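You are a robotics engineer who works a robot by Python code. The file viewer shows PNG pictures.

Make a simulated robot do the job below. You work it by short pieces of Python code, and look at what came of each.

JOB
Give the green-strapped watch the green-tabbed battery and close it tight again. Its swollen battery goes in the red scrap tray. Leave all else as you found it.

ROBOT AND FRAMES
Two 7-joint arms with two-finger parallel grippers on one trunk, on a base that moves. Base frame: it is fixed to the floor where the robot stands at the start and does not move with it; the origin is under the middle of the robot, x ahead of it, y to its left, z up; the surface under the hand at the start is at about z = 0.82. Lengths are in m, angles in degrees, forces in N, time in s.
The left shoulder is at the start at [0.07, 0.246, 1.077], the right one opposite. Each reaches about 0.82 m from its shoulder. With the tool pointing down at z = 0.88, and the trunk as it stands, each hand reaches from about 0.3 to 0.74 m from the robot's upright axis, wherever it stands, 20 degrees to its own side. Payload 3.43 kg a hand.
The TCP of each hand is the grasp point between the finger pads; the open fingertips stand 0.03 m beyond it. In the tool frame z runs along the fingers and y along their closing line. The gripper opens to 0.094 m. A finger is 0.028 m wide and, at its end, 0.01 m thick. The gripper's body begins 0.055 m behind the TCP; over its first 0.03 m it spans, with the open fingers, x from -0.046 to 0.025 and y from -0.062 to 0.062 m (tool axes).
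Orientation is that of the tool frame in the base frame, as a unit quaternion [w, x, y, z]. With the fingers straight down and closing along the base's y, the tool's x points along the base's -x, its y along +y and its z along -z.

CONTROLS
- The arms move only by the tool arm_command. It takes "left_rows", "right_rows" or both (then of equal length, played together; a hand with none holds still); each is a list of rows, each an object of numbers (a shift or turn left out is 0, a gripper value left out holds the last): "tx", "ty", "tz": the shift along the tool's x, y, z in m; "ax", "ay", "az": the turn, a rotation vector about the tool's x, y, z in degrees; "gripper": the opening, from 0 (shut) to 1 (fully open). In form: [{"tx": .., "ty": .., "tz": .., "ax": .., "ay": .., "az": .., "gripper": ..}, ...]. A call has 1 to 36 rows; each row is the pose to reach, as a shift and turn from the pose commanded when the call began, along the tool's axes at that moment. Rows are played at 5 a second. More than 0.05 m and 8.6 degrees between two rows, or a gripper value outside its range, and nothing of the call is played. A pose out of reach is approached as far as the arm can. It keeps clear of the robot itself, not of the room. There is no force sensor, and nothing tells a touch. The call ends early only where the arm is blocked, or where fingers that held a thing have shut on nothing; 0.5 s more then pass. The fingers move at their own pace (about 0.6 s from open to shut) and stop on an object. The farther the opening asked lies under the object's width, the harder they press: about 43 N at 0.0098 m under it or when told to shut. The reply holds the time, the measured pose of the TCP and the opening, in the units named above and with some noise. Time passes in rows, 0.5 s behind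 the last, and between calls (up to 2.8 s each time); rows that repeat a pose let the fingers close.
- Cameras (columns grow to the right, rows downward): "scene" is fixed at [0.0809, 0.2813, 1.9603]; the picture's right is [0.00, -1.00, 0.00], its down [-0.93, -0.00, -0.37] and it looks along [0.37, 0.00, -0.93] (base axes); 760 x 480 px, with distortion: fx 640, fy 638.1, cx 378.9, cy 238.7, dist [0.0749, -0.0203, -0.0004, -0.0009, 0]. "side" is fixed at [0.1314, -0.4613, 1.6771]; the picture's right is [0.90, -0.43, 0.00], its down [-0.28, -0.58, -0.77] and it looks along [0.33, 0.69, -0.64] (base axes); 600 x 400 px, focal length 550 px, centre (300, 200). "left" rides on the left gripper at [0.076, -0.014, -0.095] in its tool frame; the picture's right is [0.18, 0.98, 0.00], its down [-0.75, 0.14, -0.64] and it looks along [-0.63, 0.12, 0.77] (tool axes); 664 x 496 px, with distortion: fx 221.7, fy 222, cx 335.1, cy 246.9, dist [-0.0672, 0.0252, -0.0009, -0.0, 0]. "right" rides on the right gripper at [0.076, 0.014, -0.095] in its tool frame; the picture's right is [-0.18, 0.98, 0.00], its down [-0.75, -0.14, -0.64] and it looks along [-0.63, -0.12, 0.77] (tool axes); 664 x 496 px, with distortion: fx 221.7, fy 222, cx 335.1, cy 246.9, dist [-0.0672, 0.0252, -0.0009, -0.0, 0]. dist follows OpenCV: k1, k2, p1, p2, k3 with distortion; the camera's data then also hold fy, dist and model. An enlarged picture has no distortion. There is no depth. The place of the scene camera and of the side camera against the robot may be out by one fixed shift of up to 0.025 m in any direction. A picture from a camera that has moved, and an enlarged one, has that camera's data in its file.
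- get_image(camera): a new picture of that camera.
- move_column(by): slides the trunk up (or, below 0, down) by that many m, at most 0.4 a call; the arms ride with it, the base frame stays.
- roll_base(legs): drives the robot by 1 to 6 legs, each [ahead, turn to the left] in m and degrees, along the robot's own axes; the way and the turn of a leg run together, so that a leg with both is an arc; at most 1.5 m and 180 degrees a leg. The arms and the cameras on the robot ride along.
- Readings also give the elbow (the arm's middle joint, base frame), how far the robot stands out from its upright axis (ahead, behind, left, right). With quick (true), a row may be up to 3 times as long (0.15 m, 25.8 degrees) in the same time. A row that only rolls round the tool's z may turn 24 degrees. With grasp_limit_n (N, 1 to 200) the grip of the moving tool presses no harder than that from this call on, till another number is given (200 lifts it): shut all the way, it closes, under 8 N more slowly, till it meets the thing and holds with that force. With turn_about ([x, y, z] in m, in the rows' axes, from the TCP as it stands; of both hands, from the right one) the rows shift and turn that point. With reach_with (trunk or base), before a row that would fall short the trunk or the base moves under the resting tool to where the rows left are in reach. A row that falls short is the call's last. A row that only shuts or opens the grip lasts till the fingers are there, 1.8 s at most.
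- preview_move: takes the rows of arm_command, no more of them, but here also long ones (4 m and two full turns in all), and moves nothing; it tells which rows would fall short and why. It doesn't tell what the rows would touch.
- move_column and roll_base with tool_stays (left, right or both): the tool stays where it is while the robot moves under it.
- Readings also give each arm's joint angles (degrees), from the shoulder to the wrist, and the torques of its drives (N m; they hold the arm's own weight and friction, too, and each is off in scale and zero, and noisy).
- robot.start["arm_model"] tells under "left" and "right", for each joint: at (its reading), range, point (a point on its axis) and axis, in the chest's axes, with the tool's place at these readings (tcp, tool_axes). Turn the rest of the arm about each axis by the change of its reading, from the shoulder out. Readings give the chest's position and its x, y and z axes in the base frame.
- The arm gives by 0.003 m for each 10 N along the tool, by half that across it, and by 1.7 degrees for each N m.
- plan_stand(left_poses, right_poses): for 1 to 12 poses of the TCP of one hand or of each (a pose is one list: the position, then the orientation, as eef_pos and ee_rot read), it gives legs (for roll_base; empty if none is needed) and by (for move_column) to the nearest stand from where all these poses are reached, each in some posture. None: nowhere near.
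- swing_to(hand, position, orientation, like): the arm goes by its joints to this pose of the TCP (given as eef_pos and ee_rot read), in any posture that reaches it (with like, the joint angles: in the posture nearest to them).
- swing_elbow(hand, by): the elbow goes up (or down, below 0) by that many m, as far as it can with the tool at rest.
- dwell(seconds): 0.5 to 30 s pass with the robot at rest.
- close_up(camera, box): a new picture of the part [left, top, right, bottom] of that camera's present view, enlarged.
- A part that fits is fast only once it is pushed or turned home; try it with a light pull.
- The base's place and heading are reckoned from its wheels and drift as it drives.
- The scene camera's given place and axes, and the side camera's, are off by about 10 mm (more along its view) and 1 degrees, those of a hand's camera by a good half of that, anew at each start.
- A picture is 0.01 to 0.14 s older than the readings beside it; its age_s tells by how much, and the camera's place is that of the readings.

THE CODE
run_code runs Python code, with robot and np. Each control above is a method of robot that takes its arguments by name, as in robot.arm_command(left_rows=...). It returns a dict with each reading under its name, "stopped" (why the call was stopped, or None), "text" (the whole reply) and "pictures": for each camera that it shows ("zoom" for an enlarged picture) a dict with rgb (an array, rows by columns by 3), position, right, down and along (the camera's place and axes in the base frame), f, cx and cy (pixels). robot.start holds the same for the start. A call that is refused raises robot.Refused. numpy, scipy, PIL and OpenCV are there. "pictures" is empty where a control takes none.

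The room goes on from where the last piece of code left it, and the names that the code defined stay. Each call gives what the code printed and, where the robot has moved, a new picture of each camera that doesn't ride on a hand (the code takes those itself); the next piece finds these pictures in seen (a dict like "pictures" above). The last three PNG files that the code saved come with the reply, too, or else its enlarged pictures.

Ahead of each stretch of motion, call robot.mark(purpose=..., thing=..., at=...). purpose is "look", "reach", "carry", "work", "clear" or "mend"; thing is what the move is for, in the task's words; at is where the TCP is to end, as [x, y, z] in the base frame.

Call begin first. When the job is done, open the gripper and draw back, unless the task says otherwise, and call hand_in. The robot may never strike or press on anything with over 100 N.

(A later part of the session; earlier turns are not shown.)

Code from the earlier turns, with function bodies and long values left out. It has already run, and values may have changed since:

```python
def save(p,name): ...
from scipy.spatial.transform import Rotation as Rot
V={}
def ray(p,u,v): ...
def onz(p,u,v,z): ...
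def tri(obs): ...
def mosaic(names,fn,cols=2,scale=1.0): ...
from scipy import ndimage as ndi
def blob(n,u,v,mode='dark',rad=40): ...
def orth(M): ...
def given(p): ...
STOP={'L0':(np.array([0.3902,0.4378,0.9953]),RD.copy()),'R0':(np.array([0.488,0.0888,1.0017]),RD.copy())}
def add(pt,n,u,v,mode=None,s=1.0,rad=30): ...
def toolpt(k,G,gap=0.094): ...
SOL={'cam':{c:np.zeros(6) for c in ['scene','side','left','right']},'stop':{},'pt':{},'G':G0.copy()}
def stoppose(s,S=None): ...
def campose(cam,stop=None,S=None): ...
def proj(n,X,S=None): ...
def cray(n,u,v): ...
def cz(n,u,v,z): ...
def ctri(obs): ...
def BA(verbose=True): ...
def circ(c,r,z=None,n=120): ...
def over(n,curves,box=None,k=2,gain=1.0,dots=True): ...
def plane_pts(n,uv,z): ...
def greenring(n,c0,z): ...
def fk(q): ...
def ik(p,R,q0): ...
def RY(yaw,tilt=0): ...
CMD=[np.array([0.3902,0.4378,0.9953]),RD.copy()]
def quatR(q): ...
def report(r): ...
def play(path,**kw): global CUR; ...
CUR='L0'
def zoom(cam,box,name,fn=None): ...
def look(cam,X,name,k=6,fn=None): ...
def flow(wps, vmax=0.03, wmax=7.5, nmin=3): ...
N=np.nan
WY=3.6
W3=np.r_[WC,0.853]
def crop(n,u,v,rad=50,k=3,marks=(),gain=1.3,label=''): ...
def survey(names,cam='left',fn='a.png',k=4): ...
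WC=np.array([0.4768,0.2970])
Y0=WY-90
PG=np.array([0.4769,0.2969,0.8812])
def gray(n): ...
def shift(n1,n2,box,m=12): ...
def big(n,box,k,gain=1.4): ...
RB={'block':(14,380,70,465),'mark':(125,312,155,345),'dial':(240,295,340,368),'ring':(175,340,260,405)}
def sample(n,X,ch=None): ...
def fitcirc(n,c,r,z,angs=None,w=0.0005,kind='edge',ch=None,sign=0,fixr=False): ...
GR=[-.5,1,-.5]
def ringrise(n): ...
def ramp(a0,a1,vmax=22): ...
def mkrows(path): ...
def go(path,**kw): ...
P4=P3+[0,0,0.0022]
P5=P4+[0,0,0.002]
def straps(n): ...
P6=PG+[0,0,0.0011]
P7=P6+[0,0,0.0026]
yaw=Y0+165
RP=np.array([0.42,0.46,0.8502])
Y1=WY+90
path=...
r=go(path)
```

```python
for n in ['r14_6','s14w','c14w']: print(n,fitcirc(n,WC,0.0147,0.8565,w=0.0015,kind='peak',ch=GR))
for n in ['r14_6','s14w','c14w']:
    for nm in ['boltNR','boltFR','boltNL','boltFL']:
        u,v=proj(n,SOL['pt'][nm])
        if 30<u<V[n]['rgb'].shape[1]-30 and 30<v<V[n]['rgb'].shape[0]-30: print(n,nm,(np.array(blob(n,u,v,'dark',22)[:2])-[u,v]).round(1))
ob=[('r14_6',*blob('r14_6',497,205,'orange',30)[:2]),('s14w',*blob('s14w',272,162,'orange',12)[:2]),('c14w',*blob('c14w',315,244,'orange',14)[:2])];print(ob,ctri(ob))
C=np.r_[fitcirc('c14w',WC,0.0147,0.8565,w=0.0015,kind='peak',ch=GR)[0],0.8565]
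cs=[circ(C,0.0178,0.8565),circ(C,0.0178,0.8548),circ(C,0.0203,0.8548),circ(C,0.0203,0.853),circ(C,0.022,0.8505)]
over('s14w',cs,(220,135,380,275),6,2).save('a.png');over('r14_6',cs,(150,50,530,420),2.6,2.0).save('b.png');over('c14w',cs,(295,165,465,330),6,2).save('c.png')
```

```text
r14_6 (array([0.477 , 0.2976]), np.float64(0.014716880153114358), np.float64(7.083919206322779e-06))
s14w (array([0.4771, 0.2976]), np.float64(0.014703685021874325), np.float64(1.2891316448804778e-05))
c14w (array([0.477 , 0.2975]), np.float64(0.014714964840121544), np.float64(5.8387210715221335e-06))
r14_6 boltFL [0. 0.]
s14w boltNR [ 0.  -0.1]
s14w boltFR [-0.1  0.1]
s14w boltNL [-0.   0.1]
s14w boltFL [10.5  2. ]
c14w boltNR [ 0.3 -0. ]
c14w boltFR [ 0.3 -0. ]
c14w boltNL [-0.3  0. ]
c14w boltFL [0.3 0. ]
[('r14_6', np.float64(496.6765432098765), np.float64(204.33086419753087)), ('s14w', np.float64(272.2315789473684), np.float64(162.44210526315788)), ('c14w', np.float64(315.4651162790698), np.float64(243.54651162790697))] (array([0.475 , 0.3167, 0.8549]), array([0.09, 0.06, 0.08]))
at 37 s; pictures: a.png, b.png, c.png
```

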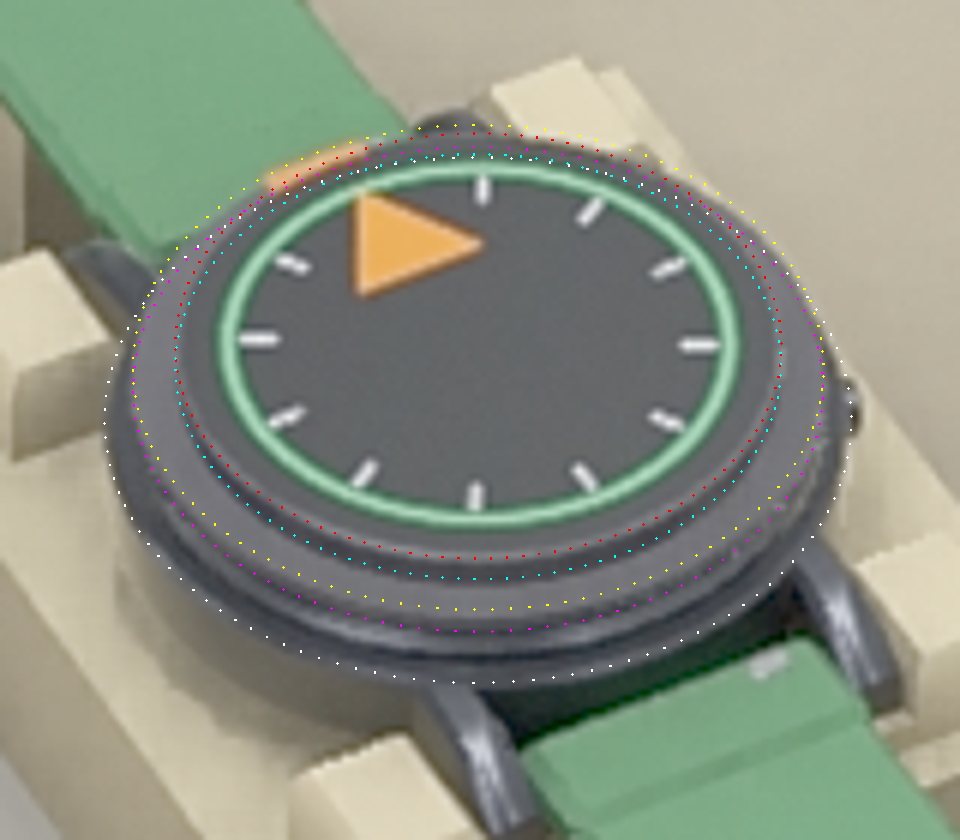

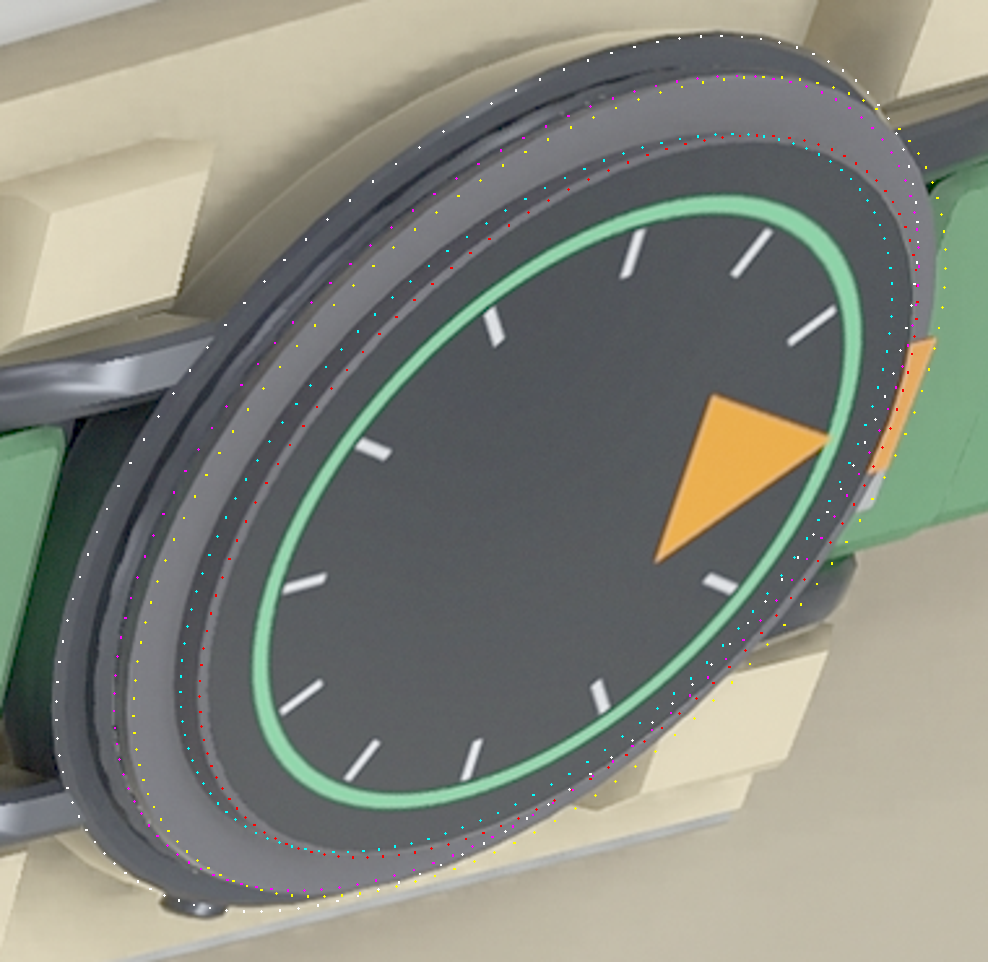

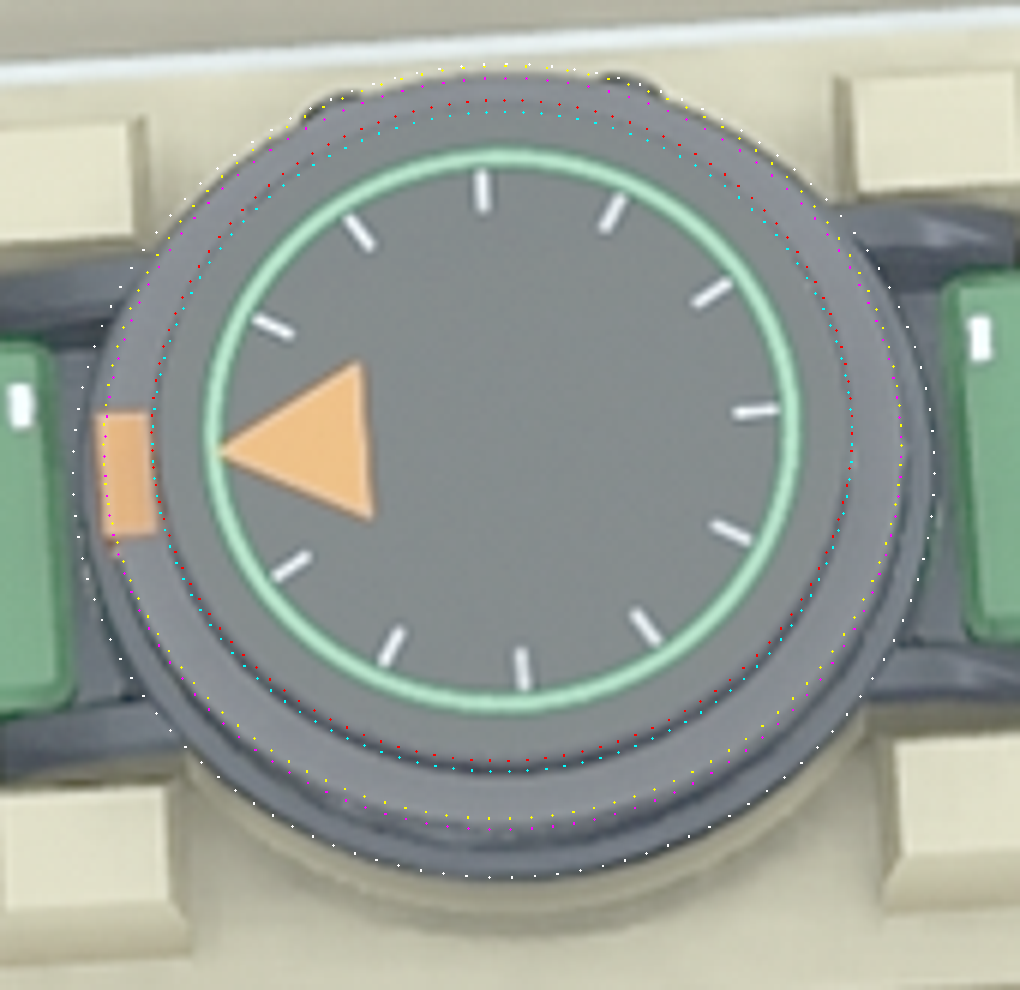

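```python
DC=np.array([0.4770,0.29755]); DG=np.array([0.4768,0.2972,0.8828])
robot.mark(purpose='reach',thing='display of the watch',at=DG.tolist())
path=[(RP,RY(Y1),0.053)]+flow([[*RP,Y1,0,.053],[*RP[:2],0.870,Y1,0,.053],[0.445,0.39,0.905,Y1,0,.053],[*DG[:2],0.898,Y1,0,.053],[*DG,Y1,0,.053]],vmax=0.024)
print(len(path)); r=go(path)
def dialpose(n,c=None,zd=0.8565):
    # true tool position from the green circle (radius 14.715 mm) whose centre is c
    p,R=stoppose(V[n]['stop']); z=zd; cc=p[:2]
    for i in range(4):
        cc,rg,e=fitcirc(n,cc,0.0147,z,w=0.002,kind='peak',ch=GR)
        o=campose('left',V[n]['stop'])[0]; k=0.014715/rg; X=o+(np.r_[cc,z]-o)*k; cc,z=X[:2],X[2]
    print(n,'dial in tool',(R.T@(X-p)*1000).round(2),'' if c is None else 'tool true %s'%(p+np.r_[c,zd]-X))
    return X-p
def tips(views,gap,fn,dp=np.zeros(3)):
    p,R=stoppose(CUR); ims=[]
    for n in views:
        for k in ['t++','t-+','t+-','t--']:
            u,v=proj(n,p+dp+R@toolpt(k,SOL['G'],gap)); ims.append(crop(n,u,v,25,5,[(u,v)],1.8,n+k))
    mosaic(ims,fn,4)
look('left',W3,'l15_6',6); look('side',W3+[0,0,0.02],'s15_w',6); look('right',W3,'r15',4)
d=dialpose('l15_6',DC); dp=np.r_[DC,0.8565]-d-CMD[0]; print(dp)
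tips(['r15','s15_w'],r['left_finger_gap'],'b.png',dp)
mosaic(['l15_6','r15'],'a.png')
```

```text
17
stopped None t 41.5 cmd [0.4768 0.2972 0.8828] err mm [0.  0.6 0.4] deg [-0.08 -0.08 -0.04] gap 0.053
  q [148.9, -0.9, -8.9, 109.5, 20.7, -46.5, 91.9] tau [12.29, -0.38, -0.79, -5.67, 0.09, -0.03, 0.11] chest [0.0008, 0.0008, 1.0769] right [0.4877, 0.0887, 1.0017]
l15_6 dial in tool [-0.3   0.01 25.68] tool true [0.477  0.2973 0.8822]
[ 0.0002  0.0001 -0.0006]
at 42 s; pictures: scene, side, b.png, a.png
```

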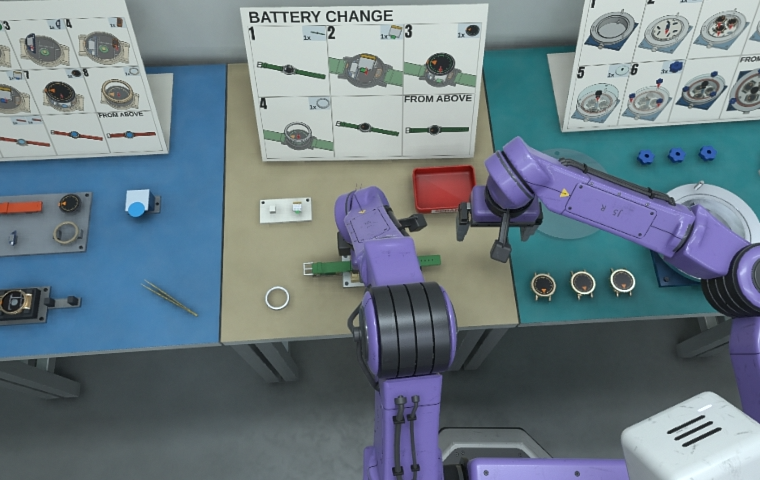

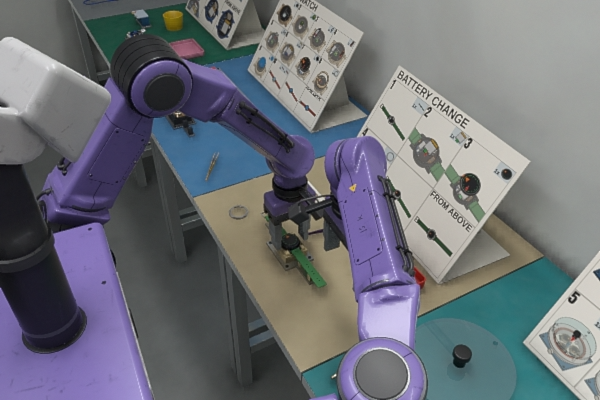

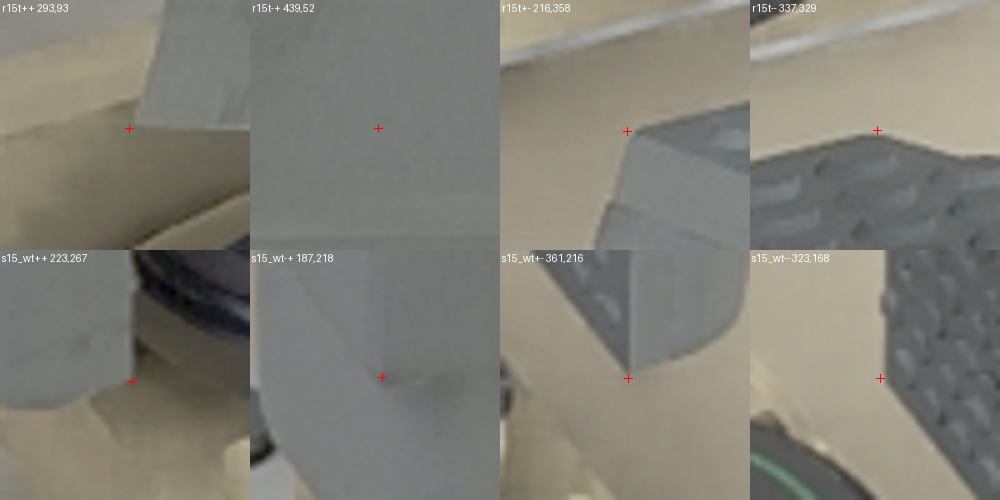

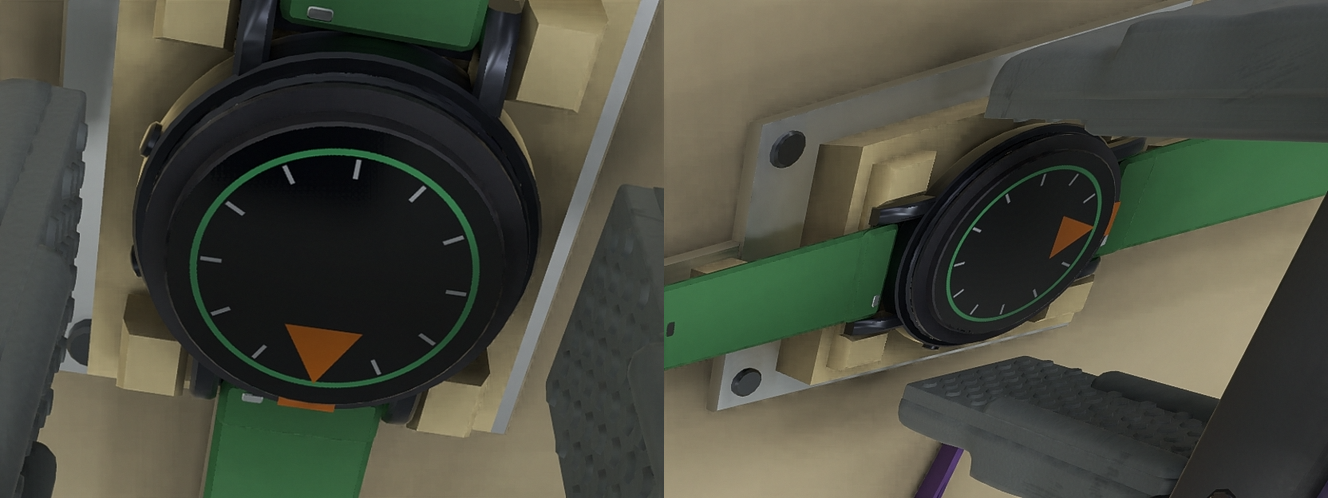

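```python
X=CMD[0]+d
def arc(c,r,z,a0,a1,n=40):
    a=np.radians(np.linspace(a0,a1,n)); return np.c_[c[0]+r*np.cos(a),c[1]+r*np.sin(a),np.full(n,z)]
cs=[circ(X,0.0178,X[2]-0.0002,50),circ(X,0.0178,X[2]-0.0017,50),circ(X,0.0202,X[2]-0.0018,50),circ(X,0.0202,X[2]-0.0037,50),circ(X,0.0205,X[2]-0.0055,50),circ(X,0.022,X[2]-0.0058,50)]
over('l15_6',cs,(120,30,560,300),3,2.4).save('a.png')
for n in ['l1_w6','l2_6','l3_6','l8_6','l12_6']: print(STOP[V[n]['stop']][0]); dialpose(n,WC)
```

```text
[0.4771 0.2971 0.897 ]
l1_w6 dial in tool [-0.16 -0.22 40.8 ] tool true [0.477  0.2971 0.8973]
[0.4769 0.2969 0.8812]
l2_6 dial in tool [ 0.01  0.01 25.12] tool true [0.4768 0.297  0.8816]
[0.4769 0.2969 0.8812]
l3_6 dial in tool [-0.06  0.   25.35] tool true [0.4768 0.297  0.8818]
[0.4769 0.2969 0.8817]
l8_6 dial in tool [-0.19  0.1  25.65] tool true [0.4768 0.2972 0.8821]
[0.4769 0.2969 0.8823]
l12_6 dial in tool [ 0.04  0.3  25.59] tool true [0.4765 0.2971 0.8821]
at 42 s; pictures: a.png
```

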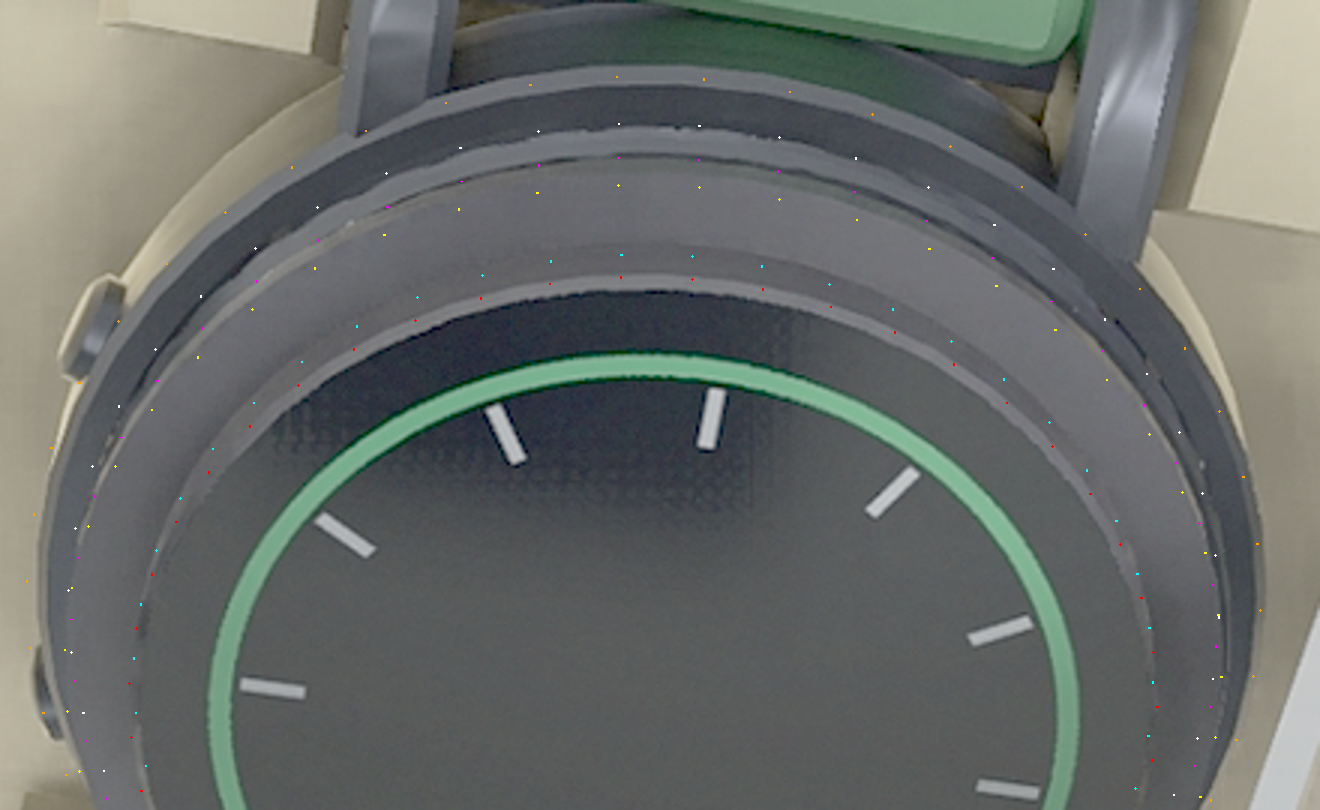

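```python
DG=DG+[0,0,0.001]
r=go([(DG,RY(Y1),0.047),(DG,RY(Y1),0.0)],grasp_limit_n=15)
look('left',W3,'l16_6',6); look('side',W3+[0,0,0.02],'s16_w',6); look('right',W3,'r16_6',6)
d=dialpose('l16_6',DC); dp=np.r_[DC,0.8565]-d-CMD[0]; print(dp)
tips(['r16_6','s16_w'],r['left_finger_gap'],'b.png',dp)
mosaic([big('l16_6',None,1,1.8),big('r16_6',None,1,1.8)],'a.png')
```

```text
stopped None t 43.3 cmd [0.4768 0.2972 0.8838] err mm [-0.2  0.9 -1. ] deg [-0.16 -0.01 -0.04] gap 0.0397
  q [149.0, -0.9, -8.9, 109.5, 20.7, -46.8, 91.9] tau [12.16, -0.4, -0.83, -4.78, -0.04, 0.05, 0.04] chest [0.0008, 0.0008, 1.0769] right [0.4877, 0.0887, 1.0017]
l16_6 dial in tool [-0.12 -0.03 27.  ] tool true [0.477  0.2974 0.8835]
[ 0.0002  0.0002 -0.0003]
at 43 s; pictures: scene, side, b.png, a.png
```

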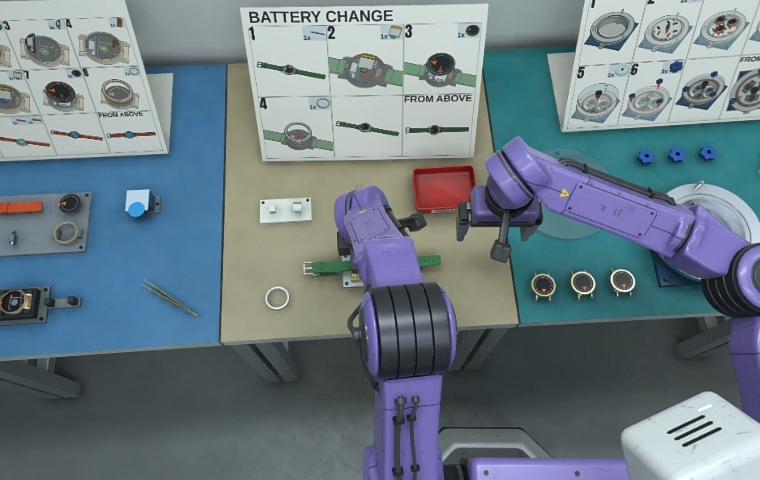

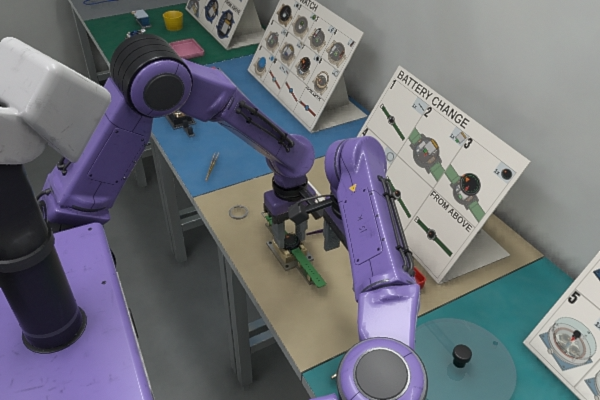

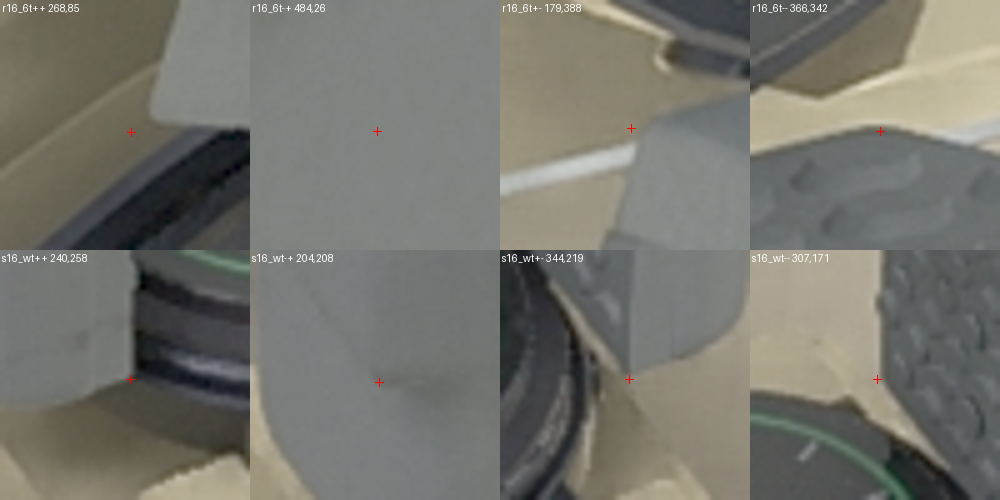

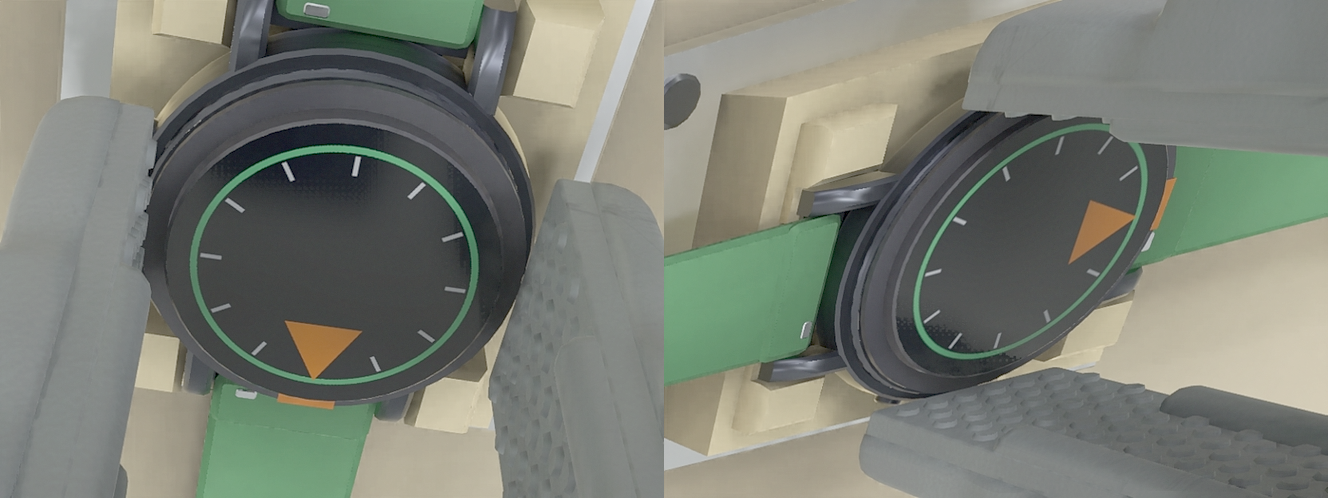

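```python
DP=np.array([0.51,0.465,0.853])
robot.mark(purpose='carry',thing='display of the watch',at=DP.tolist())
r=go([(DG+[0,0,d],RY(Y1),None) for d in [0.001,0.0025,0.004]],grasp_limit_n=10)
look('left',W3+[0,0,0.004],'l17_6',6); look('side',W3+[0,0,0.02],'s17_w',6); look('right',W3,'r17_6',6)
d=dialpose('l17_6',None,0.8605); straps('s17_w')
mosaic([big('l17_6',None,1,1.8),big('r17_6',None,1,1.8)],'a.png'); big('s17_w',(200,170,400,330),5,1.8).save('b.png')
```

```text
stopped None t 44.2 cmd [0.4768 0.2972 0.8878] err mm [ 0.5  1.1 -0.1] deg [-0.16 -0.01 -0.04] gap 0.0397
  q [149.6, -0.9, -9.0, 109.5, 20.9, -47.5, 92.2] tau [12.28, -1.02, -1.04, -5.68, 0.14, -0.08, 0.13] chest [0.0007, 0.0008, 1.0769] right [0.4877, 0.0887, 1.0017]
l17_6 dial in tool [-0.12 -0.03 26.99] 
s17_w buckle (array([ 2.6, -2.2]), 0.75) tip (array([-2.6,  0.2]), 0.77)
at 44 s; pictures: scene, side, a.png, b.png
```

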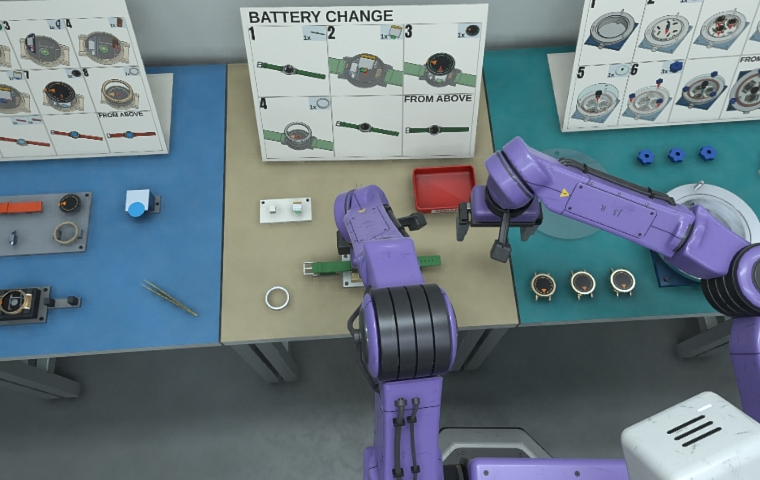

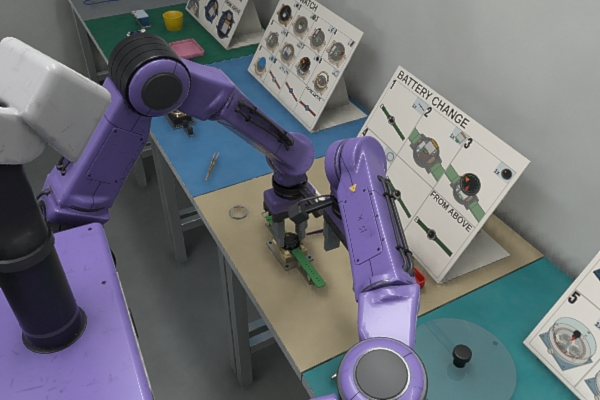

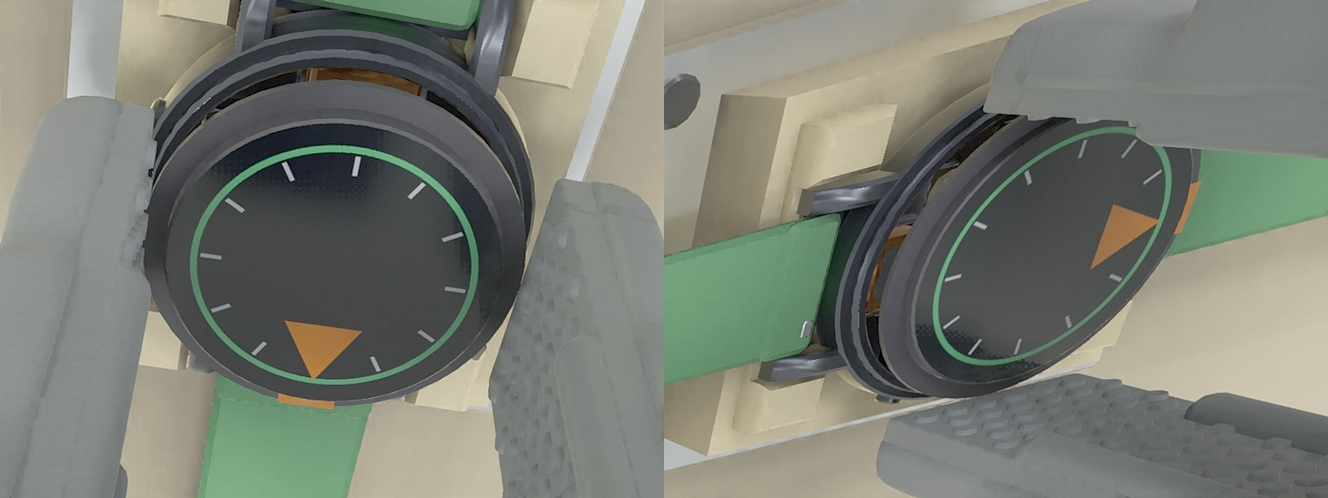

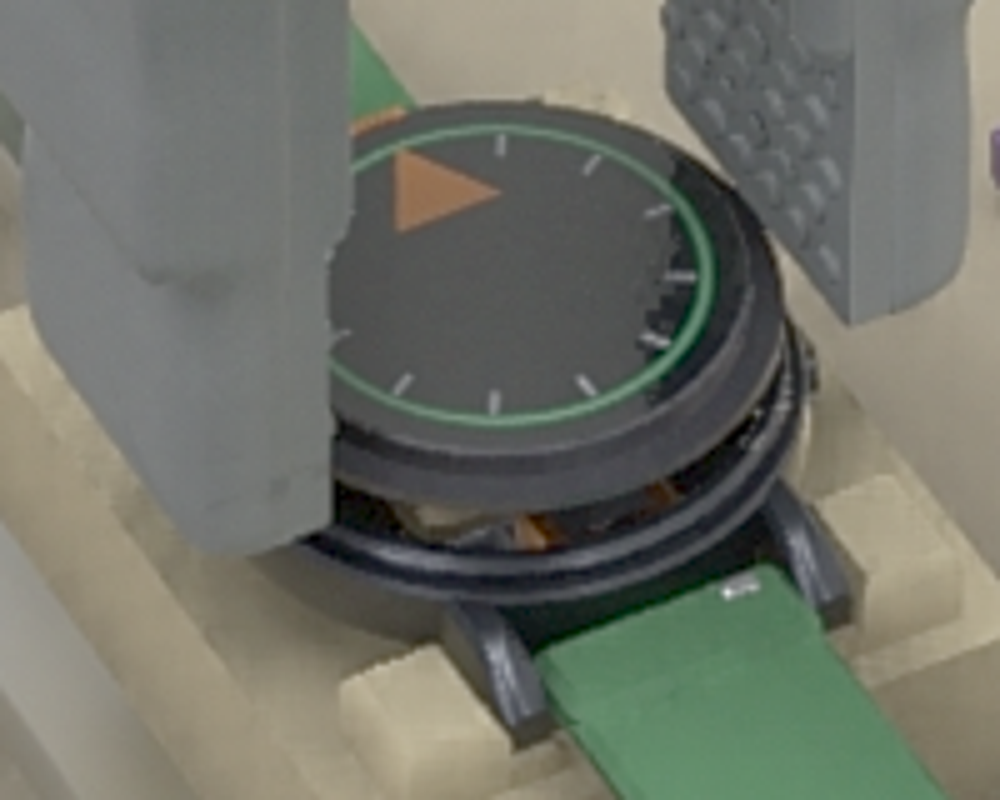

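```python
DP=np.array([0.51,0.465,0.8514])
path=flow([[*CMD[0],Y1,0,N],[*CMD[0][:2],0.897,Y1,0,N],[0.493,0.38,0.906,Y1,0,N],[*DP[:2],0.872,Y1,0,N],[*DP,Y1,0,N]],vmax=0.02)
for p,_,_ in path: print(p,end=' ')
r=go(path)
look('left',DP-[0,0,0.028],'l18_6',6); look('side',DP-[0,0,0.02],'s18',6); look('right',W3,'r18_6',6); look('side',W3,'s18w',6); look('scene',W3,'c18w',6)
d=dialpose('l18_6',None,0.8245)
mosaic([big('l18_6',None,1,1.5),'s18'],'a.png'); big('r18_6',(130,40,560,420),2.5,1.6).save('b.png'); mosaic([big('s18w',(220,135,380,285),5,1.6),big('c18w',(295,165,465,330),5,1.3)],'c.png')
```

```text
[0.4768 0.2972 0.8889] [0.4768 0.2972 0.8923] [0.4768 0.2972 0.8967] [0.4774 0.3002 0.8992] [0.4797 0.3123 0.9019] [0.4834 0.3311 0.9039] [0.4876 0.3525 0.9053] [0.4916 0.3728 0.9059] [0.495  0.3901 0.9054] [0.499  0.41   0.9018] [0.5031 0.4306 0.8957] [0.5067 0.4487 0.8879] [0.5092 0.4611 0.8793] [0.51  0.465 0.871] [0.51   0.465  0.8632] [0.51   0.465  0.8568] [0.51   0.465  0.8527] [0.51   0.465  0.8514] stopped None t 48.0 cmd [0.51   0.465  0.8514] err mm [0.3 1.6 0. ] deg [-0.16 -0.01 -0.04] gap 0.0397
  q [136.0, 18.3, -19.4, 87.2, 15.8, -53.6, 80.1] tau [13.79, -3.84, -0.35, -6.24, 0.07, 0.03, 0.06] chest [0.0008, 0.0008, 1.077] right [0.4877, 0.0888, 1.0017]
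l18_6 dial in tool [-0.06 -0.01 26.89]
at 48 s; pictures: scene, side, a.png, b.png, c.png
```

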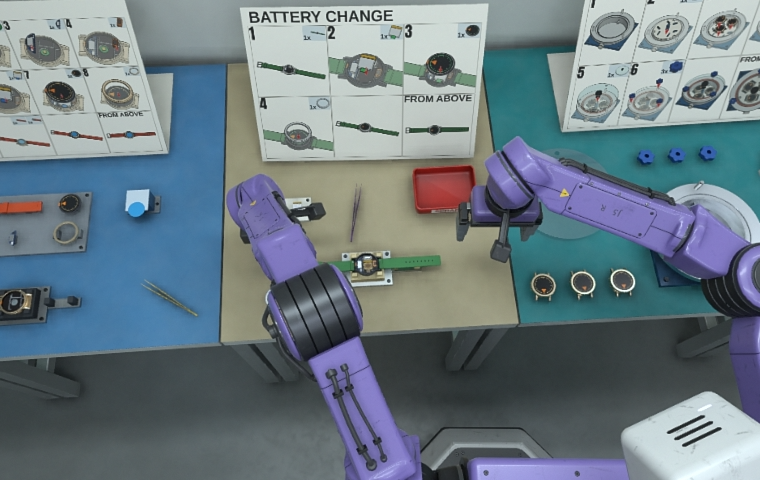

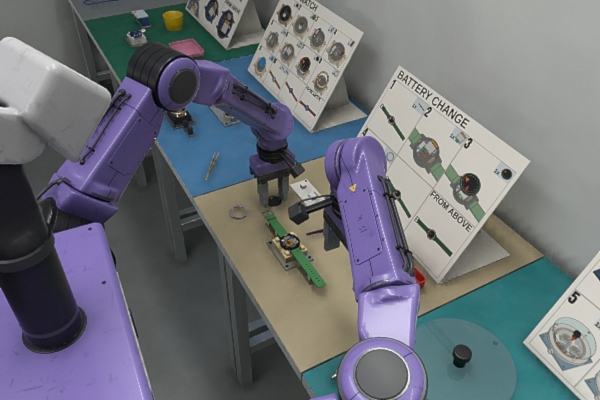

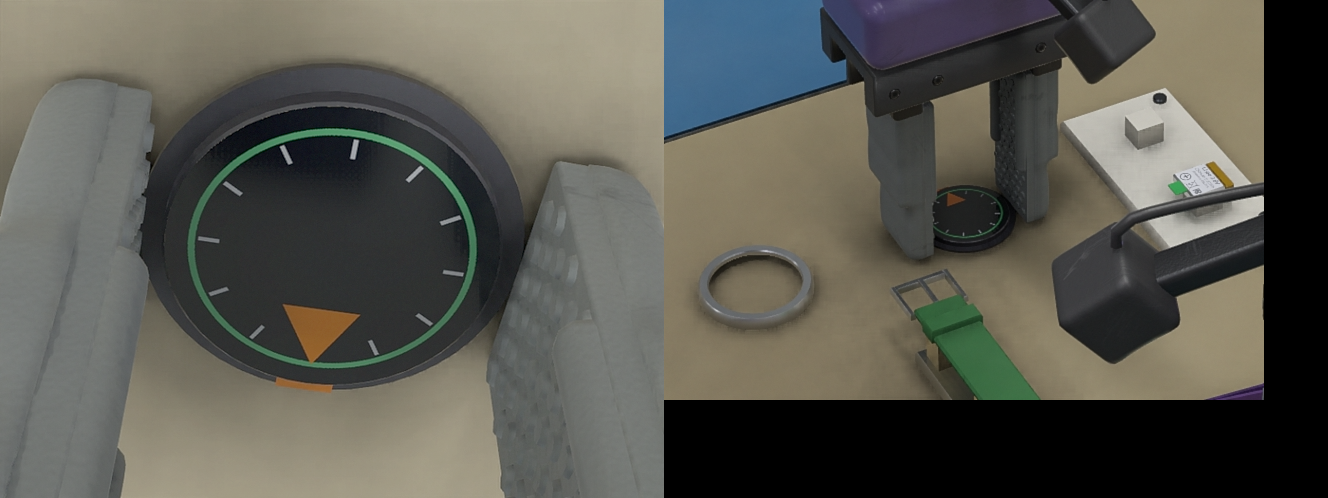

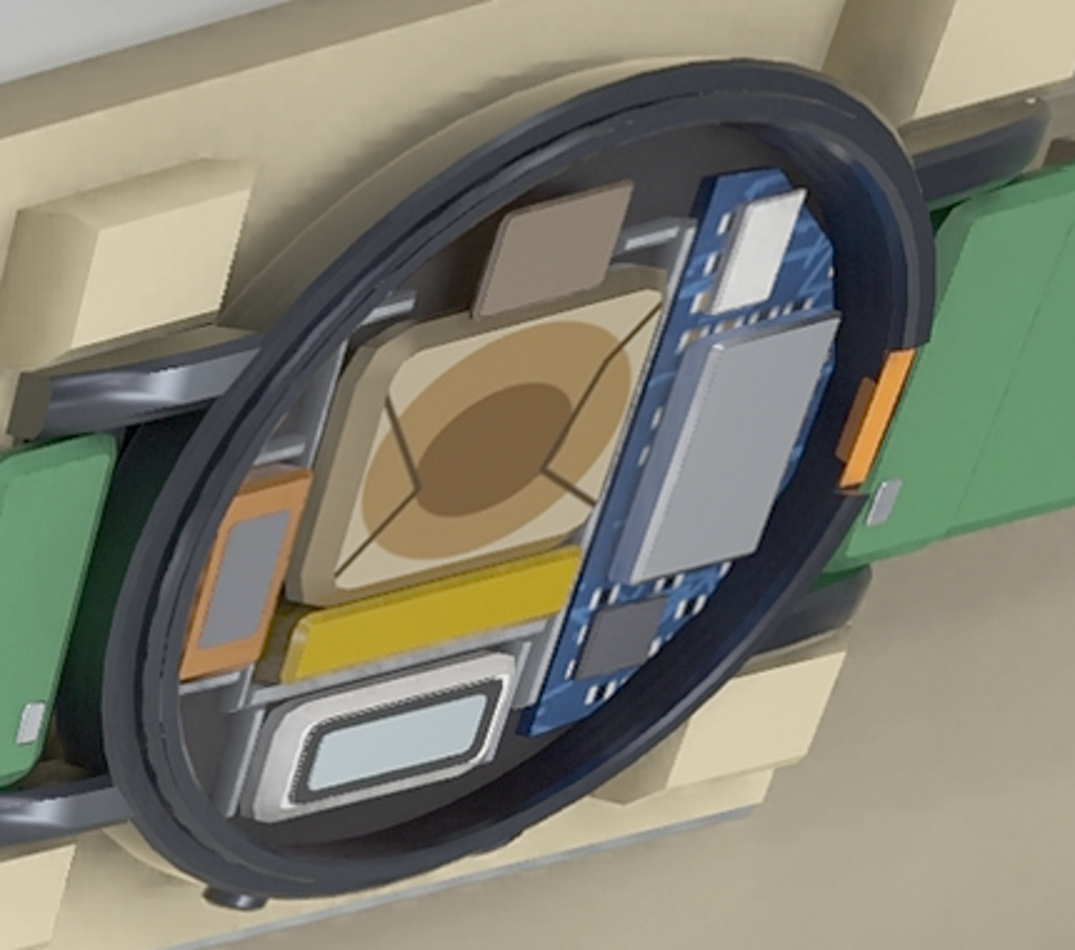

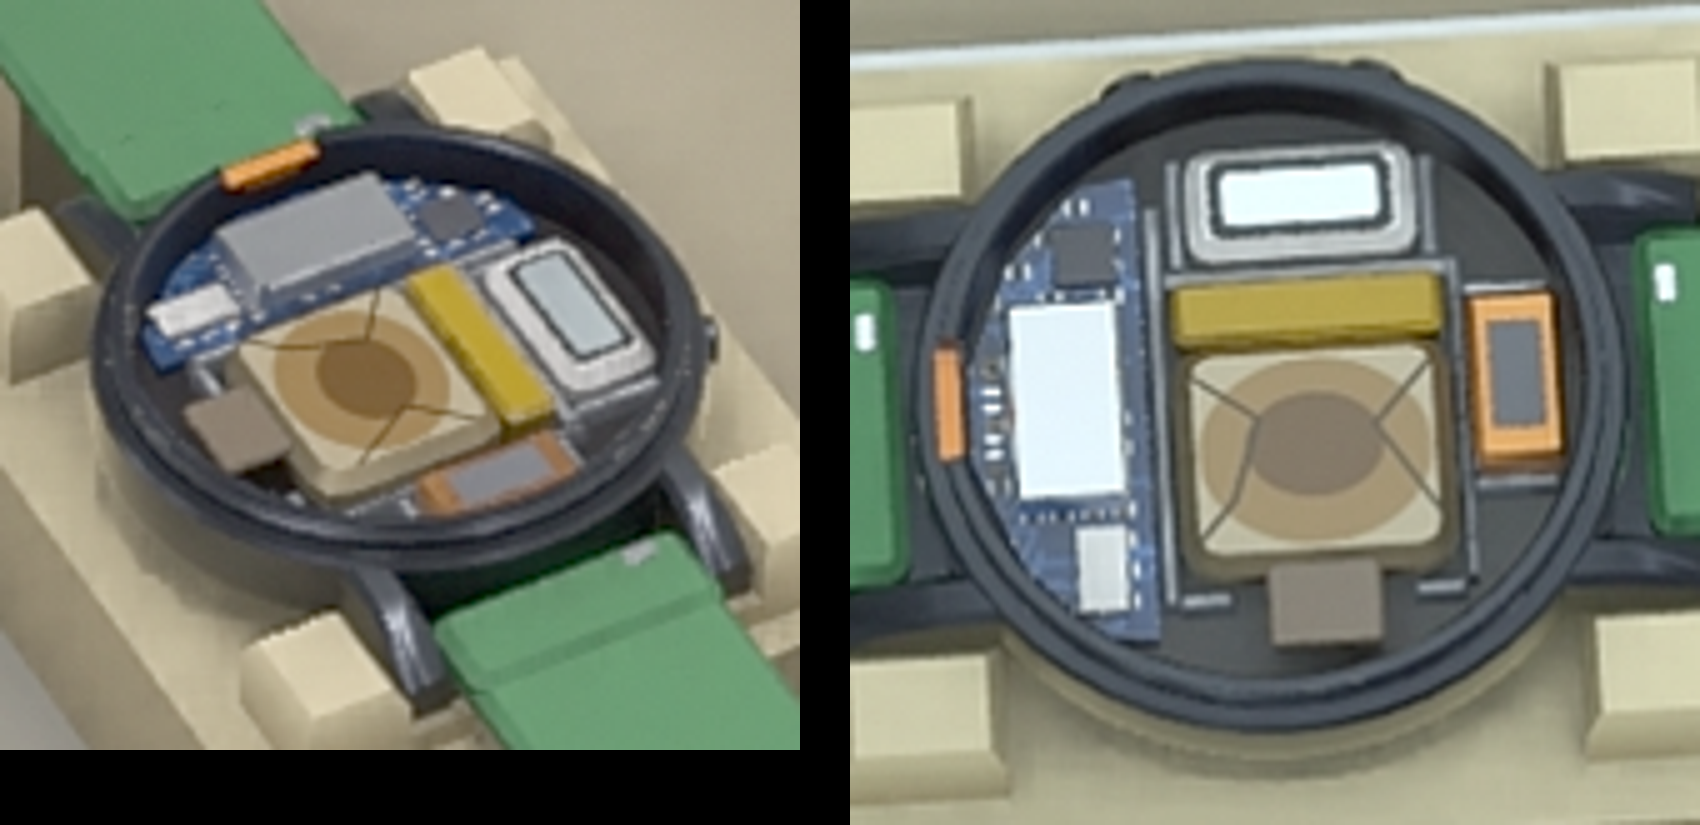

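```python
def T3(r_,s_,c_):
    ob=[]
    if r_: ob.append(('r18_6',(r_[0]+.5)/2.5+129.5,(r_[1]+.5)/2.5+39.5))
    if s_: ob.append(('s18w',(s_[0]+.5)/5+219.5,(s_[1]+.5)/5+134.5))
    if c_: ob.append(('c18w',(c_[0]-850+.5)/5+294.5,(c_[1]+.5)/5+164.5))
    return ctri(ob)
def dialyaw(n,X):
    a=np.radians(np.arange(0,360,0.25)); s=0
    for rr in [0.0122,0.0127,0.0132]: s=s+np.minimum(np.minimum(sample(n,np.c_[X[0]+rr*np.cos(a),X[1]+rr*np.sin(a),np.full(len(a),X[2])],[0,0,1]),255),255)
    s=s-ndi.median_filter(s,61,mode='wrap'); s=np.clip(s-0.15*s.max(),0,None)
    return np.degrees(np.angle((s*np.exp(12j*a)).sum()))/12
print('yaw',[dialyaw(n,np.r_[DC,0.8565]) for n in ['c14w','r14_6','s14w']],'start',[dialyaw(n,np.r_[0.4769,0.2971,0.8565]) for n in ['sc_w','r_w0']])
print('moved since',shift('c14w','c18w',(600,205,750,265)),shift('c14w','c18w',(160,225,305,285)),shift('r14_6','r18_6',RB['mark']),shift('r14_6','r18_6',RB['block']))
WY2=dialyaw('c14w',np.r_[DC,0.8565])
def wf(X): return (Rot.from_euler('z',-WY2,degrees=True).apply(np.array(X)-np.r_[DC,0.8526])*1000).round(1)
F3={'tabNL':((633,185),(186,403),(1271,643)),'tabNR':((507,215),(229,470),(1385,638)),'tabFR':((476,316),(291,448),(1381,559)),'tabFL':((600,286),(248,385),(1268,564)),
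'batC':((495,449),(366,377),(1317,444)),'yNR':((305,618),(517,418),(1440,322)),'yFR':((287,679),(553,405),(1438,274)),'yNL':((580,549),(409,277),(1177,334)),
'crNL':((658,306),(246,340),(1204,538)),'crFR':((336,573),(482,420),(1426,361)),'crNR':((387,398),(360,462),(1440,505)),'crFL':((595,504),(378,290),(1190,380)),
'shNL':((838,318),(217,234),(1020,499)),'shNR':((716,349),(262,294),(1125,494)),'shFR':((630,582),(415,232),(1115,303)),'motNL':((310,478),(416,476),(1481,453)),'motC':((243,578),(502,473),(1516,371)),
'spk':((397,742),(570,300),(1298,196)),'mark':((878,418),(270,162),(950,403)),'conn':((759,251),(190,308),(1103,567)),'ribNL':((652,238),(207,378),(1207,601))}
for k,v in F3.items():
    X,e=T3(*v); print(k,X,wf(X),e)
NB=np.array([0.598,0.431,0.837])
look('scene',NB,'c18b',6);look('right',NB,'r18b',6);look('side',NB,'s18b',6);look('left',NB,'l18b',6)
mosaic(['c18b','r18b','s18b','l18b'],'a.png')
TW=np.array([0.60,0.32,0.823])
look('scene',TW,'c18t',6);look('right',TW,'r18t',4);look('left',TW,'l18t',3)
mosaic(['c18t','r18t','l18t'],'b.png')
```

```text
yaw [np.float64(4.67785310010493), np.float64(4.724051236207573), np.float64(4.735483320236868)] start [np.float64(3.666611829205572), np.float64(3.713357313999086)]
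moved since (array([-0.2,  1.8]), 0.98) (array([-0.2, -1.8]), 0.63) (array([ 0.8, -0.4]), 0.99) (array([0., 0.]), 1.0)
tabNL [0.4604 0.2973 0.8516] [-16.5   1.1  -1. ] [0.18 0.23 0.14]
tabNR [0.4607 0.2903 0.8515] [-16.9  -5.9  -1.1] [0.05 0.07 0.02]
tabFR [0.4657 0.2906 0.8515] [-11.9  -6.   -1.1] [0.07 0.09 0.08]
tabFL [0.4654 0.2975 0.8514] [-11.6   0.9  -1.2] [0.01 0.02 0.02]
batC [0.4731 0.2946 0.8518] [-4.1 -2.7 -0.8] [0.04 0.06 0.05]
yNR [0.4811 0.287  0.8512] [  3.3 -10.8  -1.4] [0.29 0.27 0.05]
yFR [0.4843 0.2872 0.8512] [  6.4 -10.9  -1.4] [0.07 0.07 0.02]
yNL [0.4803 0.3032 0.8509] [ 3.8  5.3 -1.7] [0.29 0.12 0.17]
crNL [0.467  0.3014 0.8516] [-9.6  4.7 -1. ] [0.11 0.11 0.  ]
crFR [0.4788 0.2879 0.8512] [ 1.  -9.8 -1.4] [0.23 0.33 0.11]
crNR [0.4692 0.287  0.8517] [-8.7 -9.9 -0.9] [0.11 0.14 0.05]
crFL [0.4775 0.3023 0.8515] [ 0.8  4.7 -1.1] [0.03 0.17 0.15]
shNL [0.4697 0.3127 0.8511] [-6.  15.7 -1.5] [0.09 0.06 0.03]
shNR [0.4702 0.3063 0.8507] [-6.   9.3 -1.9] [0.16 0.16 0.07]
shFR [0.4826 0.307  0.851 ] [ 6.3  9.  -1.6] [0.11 0.14 0.08]
motNL [0.4727 0.2845 0.8511] [ -5.3 -12.6  -1.5] [0.19 0.19 0.01]
motC [0.478  0.2824 0.8512] [ -0.3 -15.2  -1.4] [0.2  0.18 0.04]
spk [0.4895 0.2958 0.8514] [12.3 -2.8 -1.2] [0.12 0.2  0.13]
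mark [0.4756 0.317  0.852 ] [ 0.2 19.5 -0.6] [0.05 0.09 0.04]
conn [0.4656 0.3076 0.8498] [-10.6  11.   -2.8] [0.13 0.21 0.16]
ribNL [0.4638 0.3012 0.8493] [-12.8   4.8  -3.3] [0.04 0.07 0.07]
at 48 s; pictures: a.png, b.png
```

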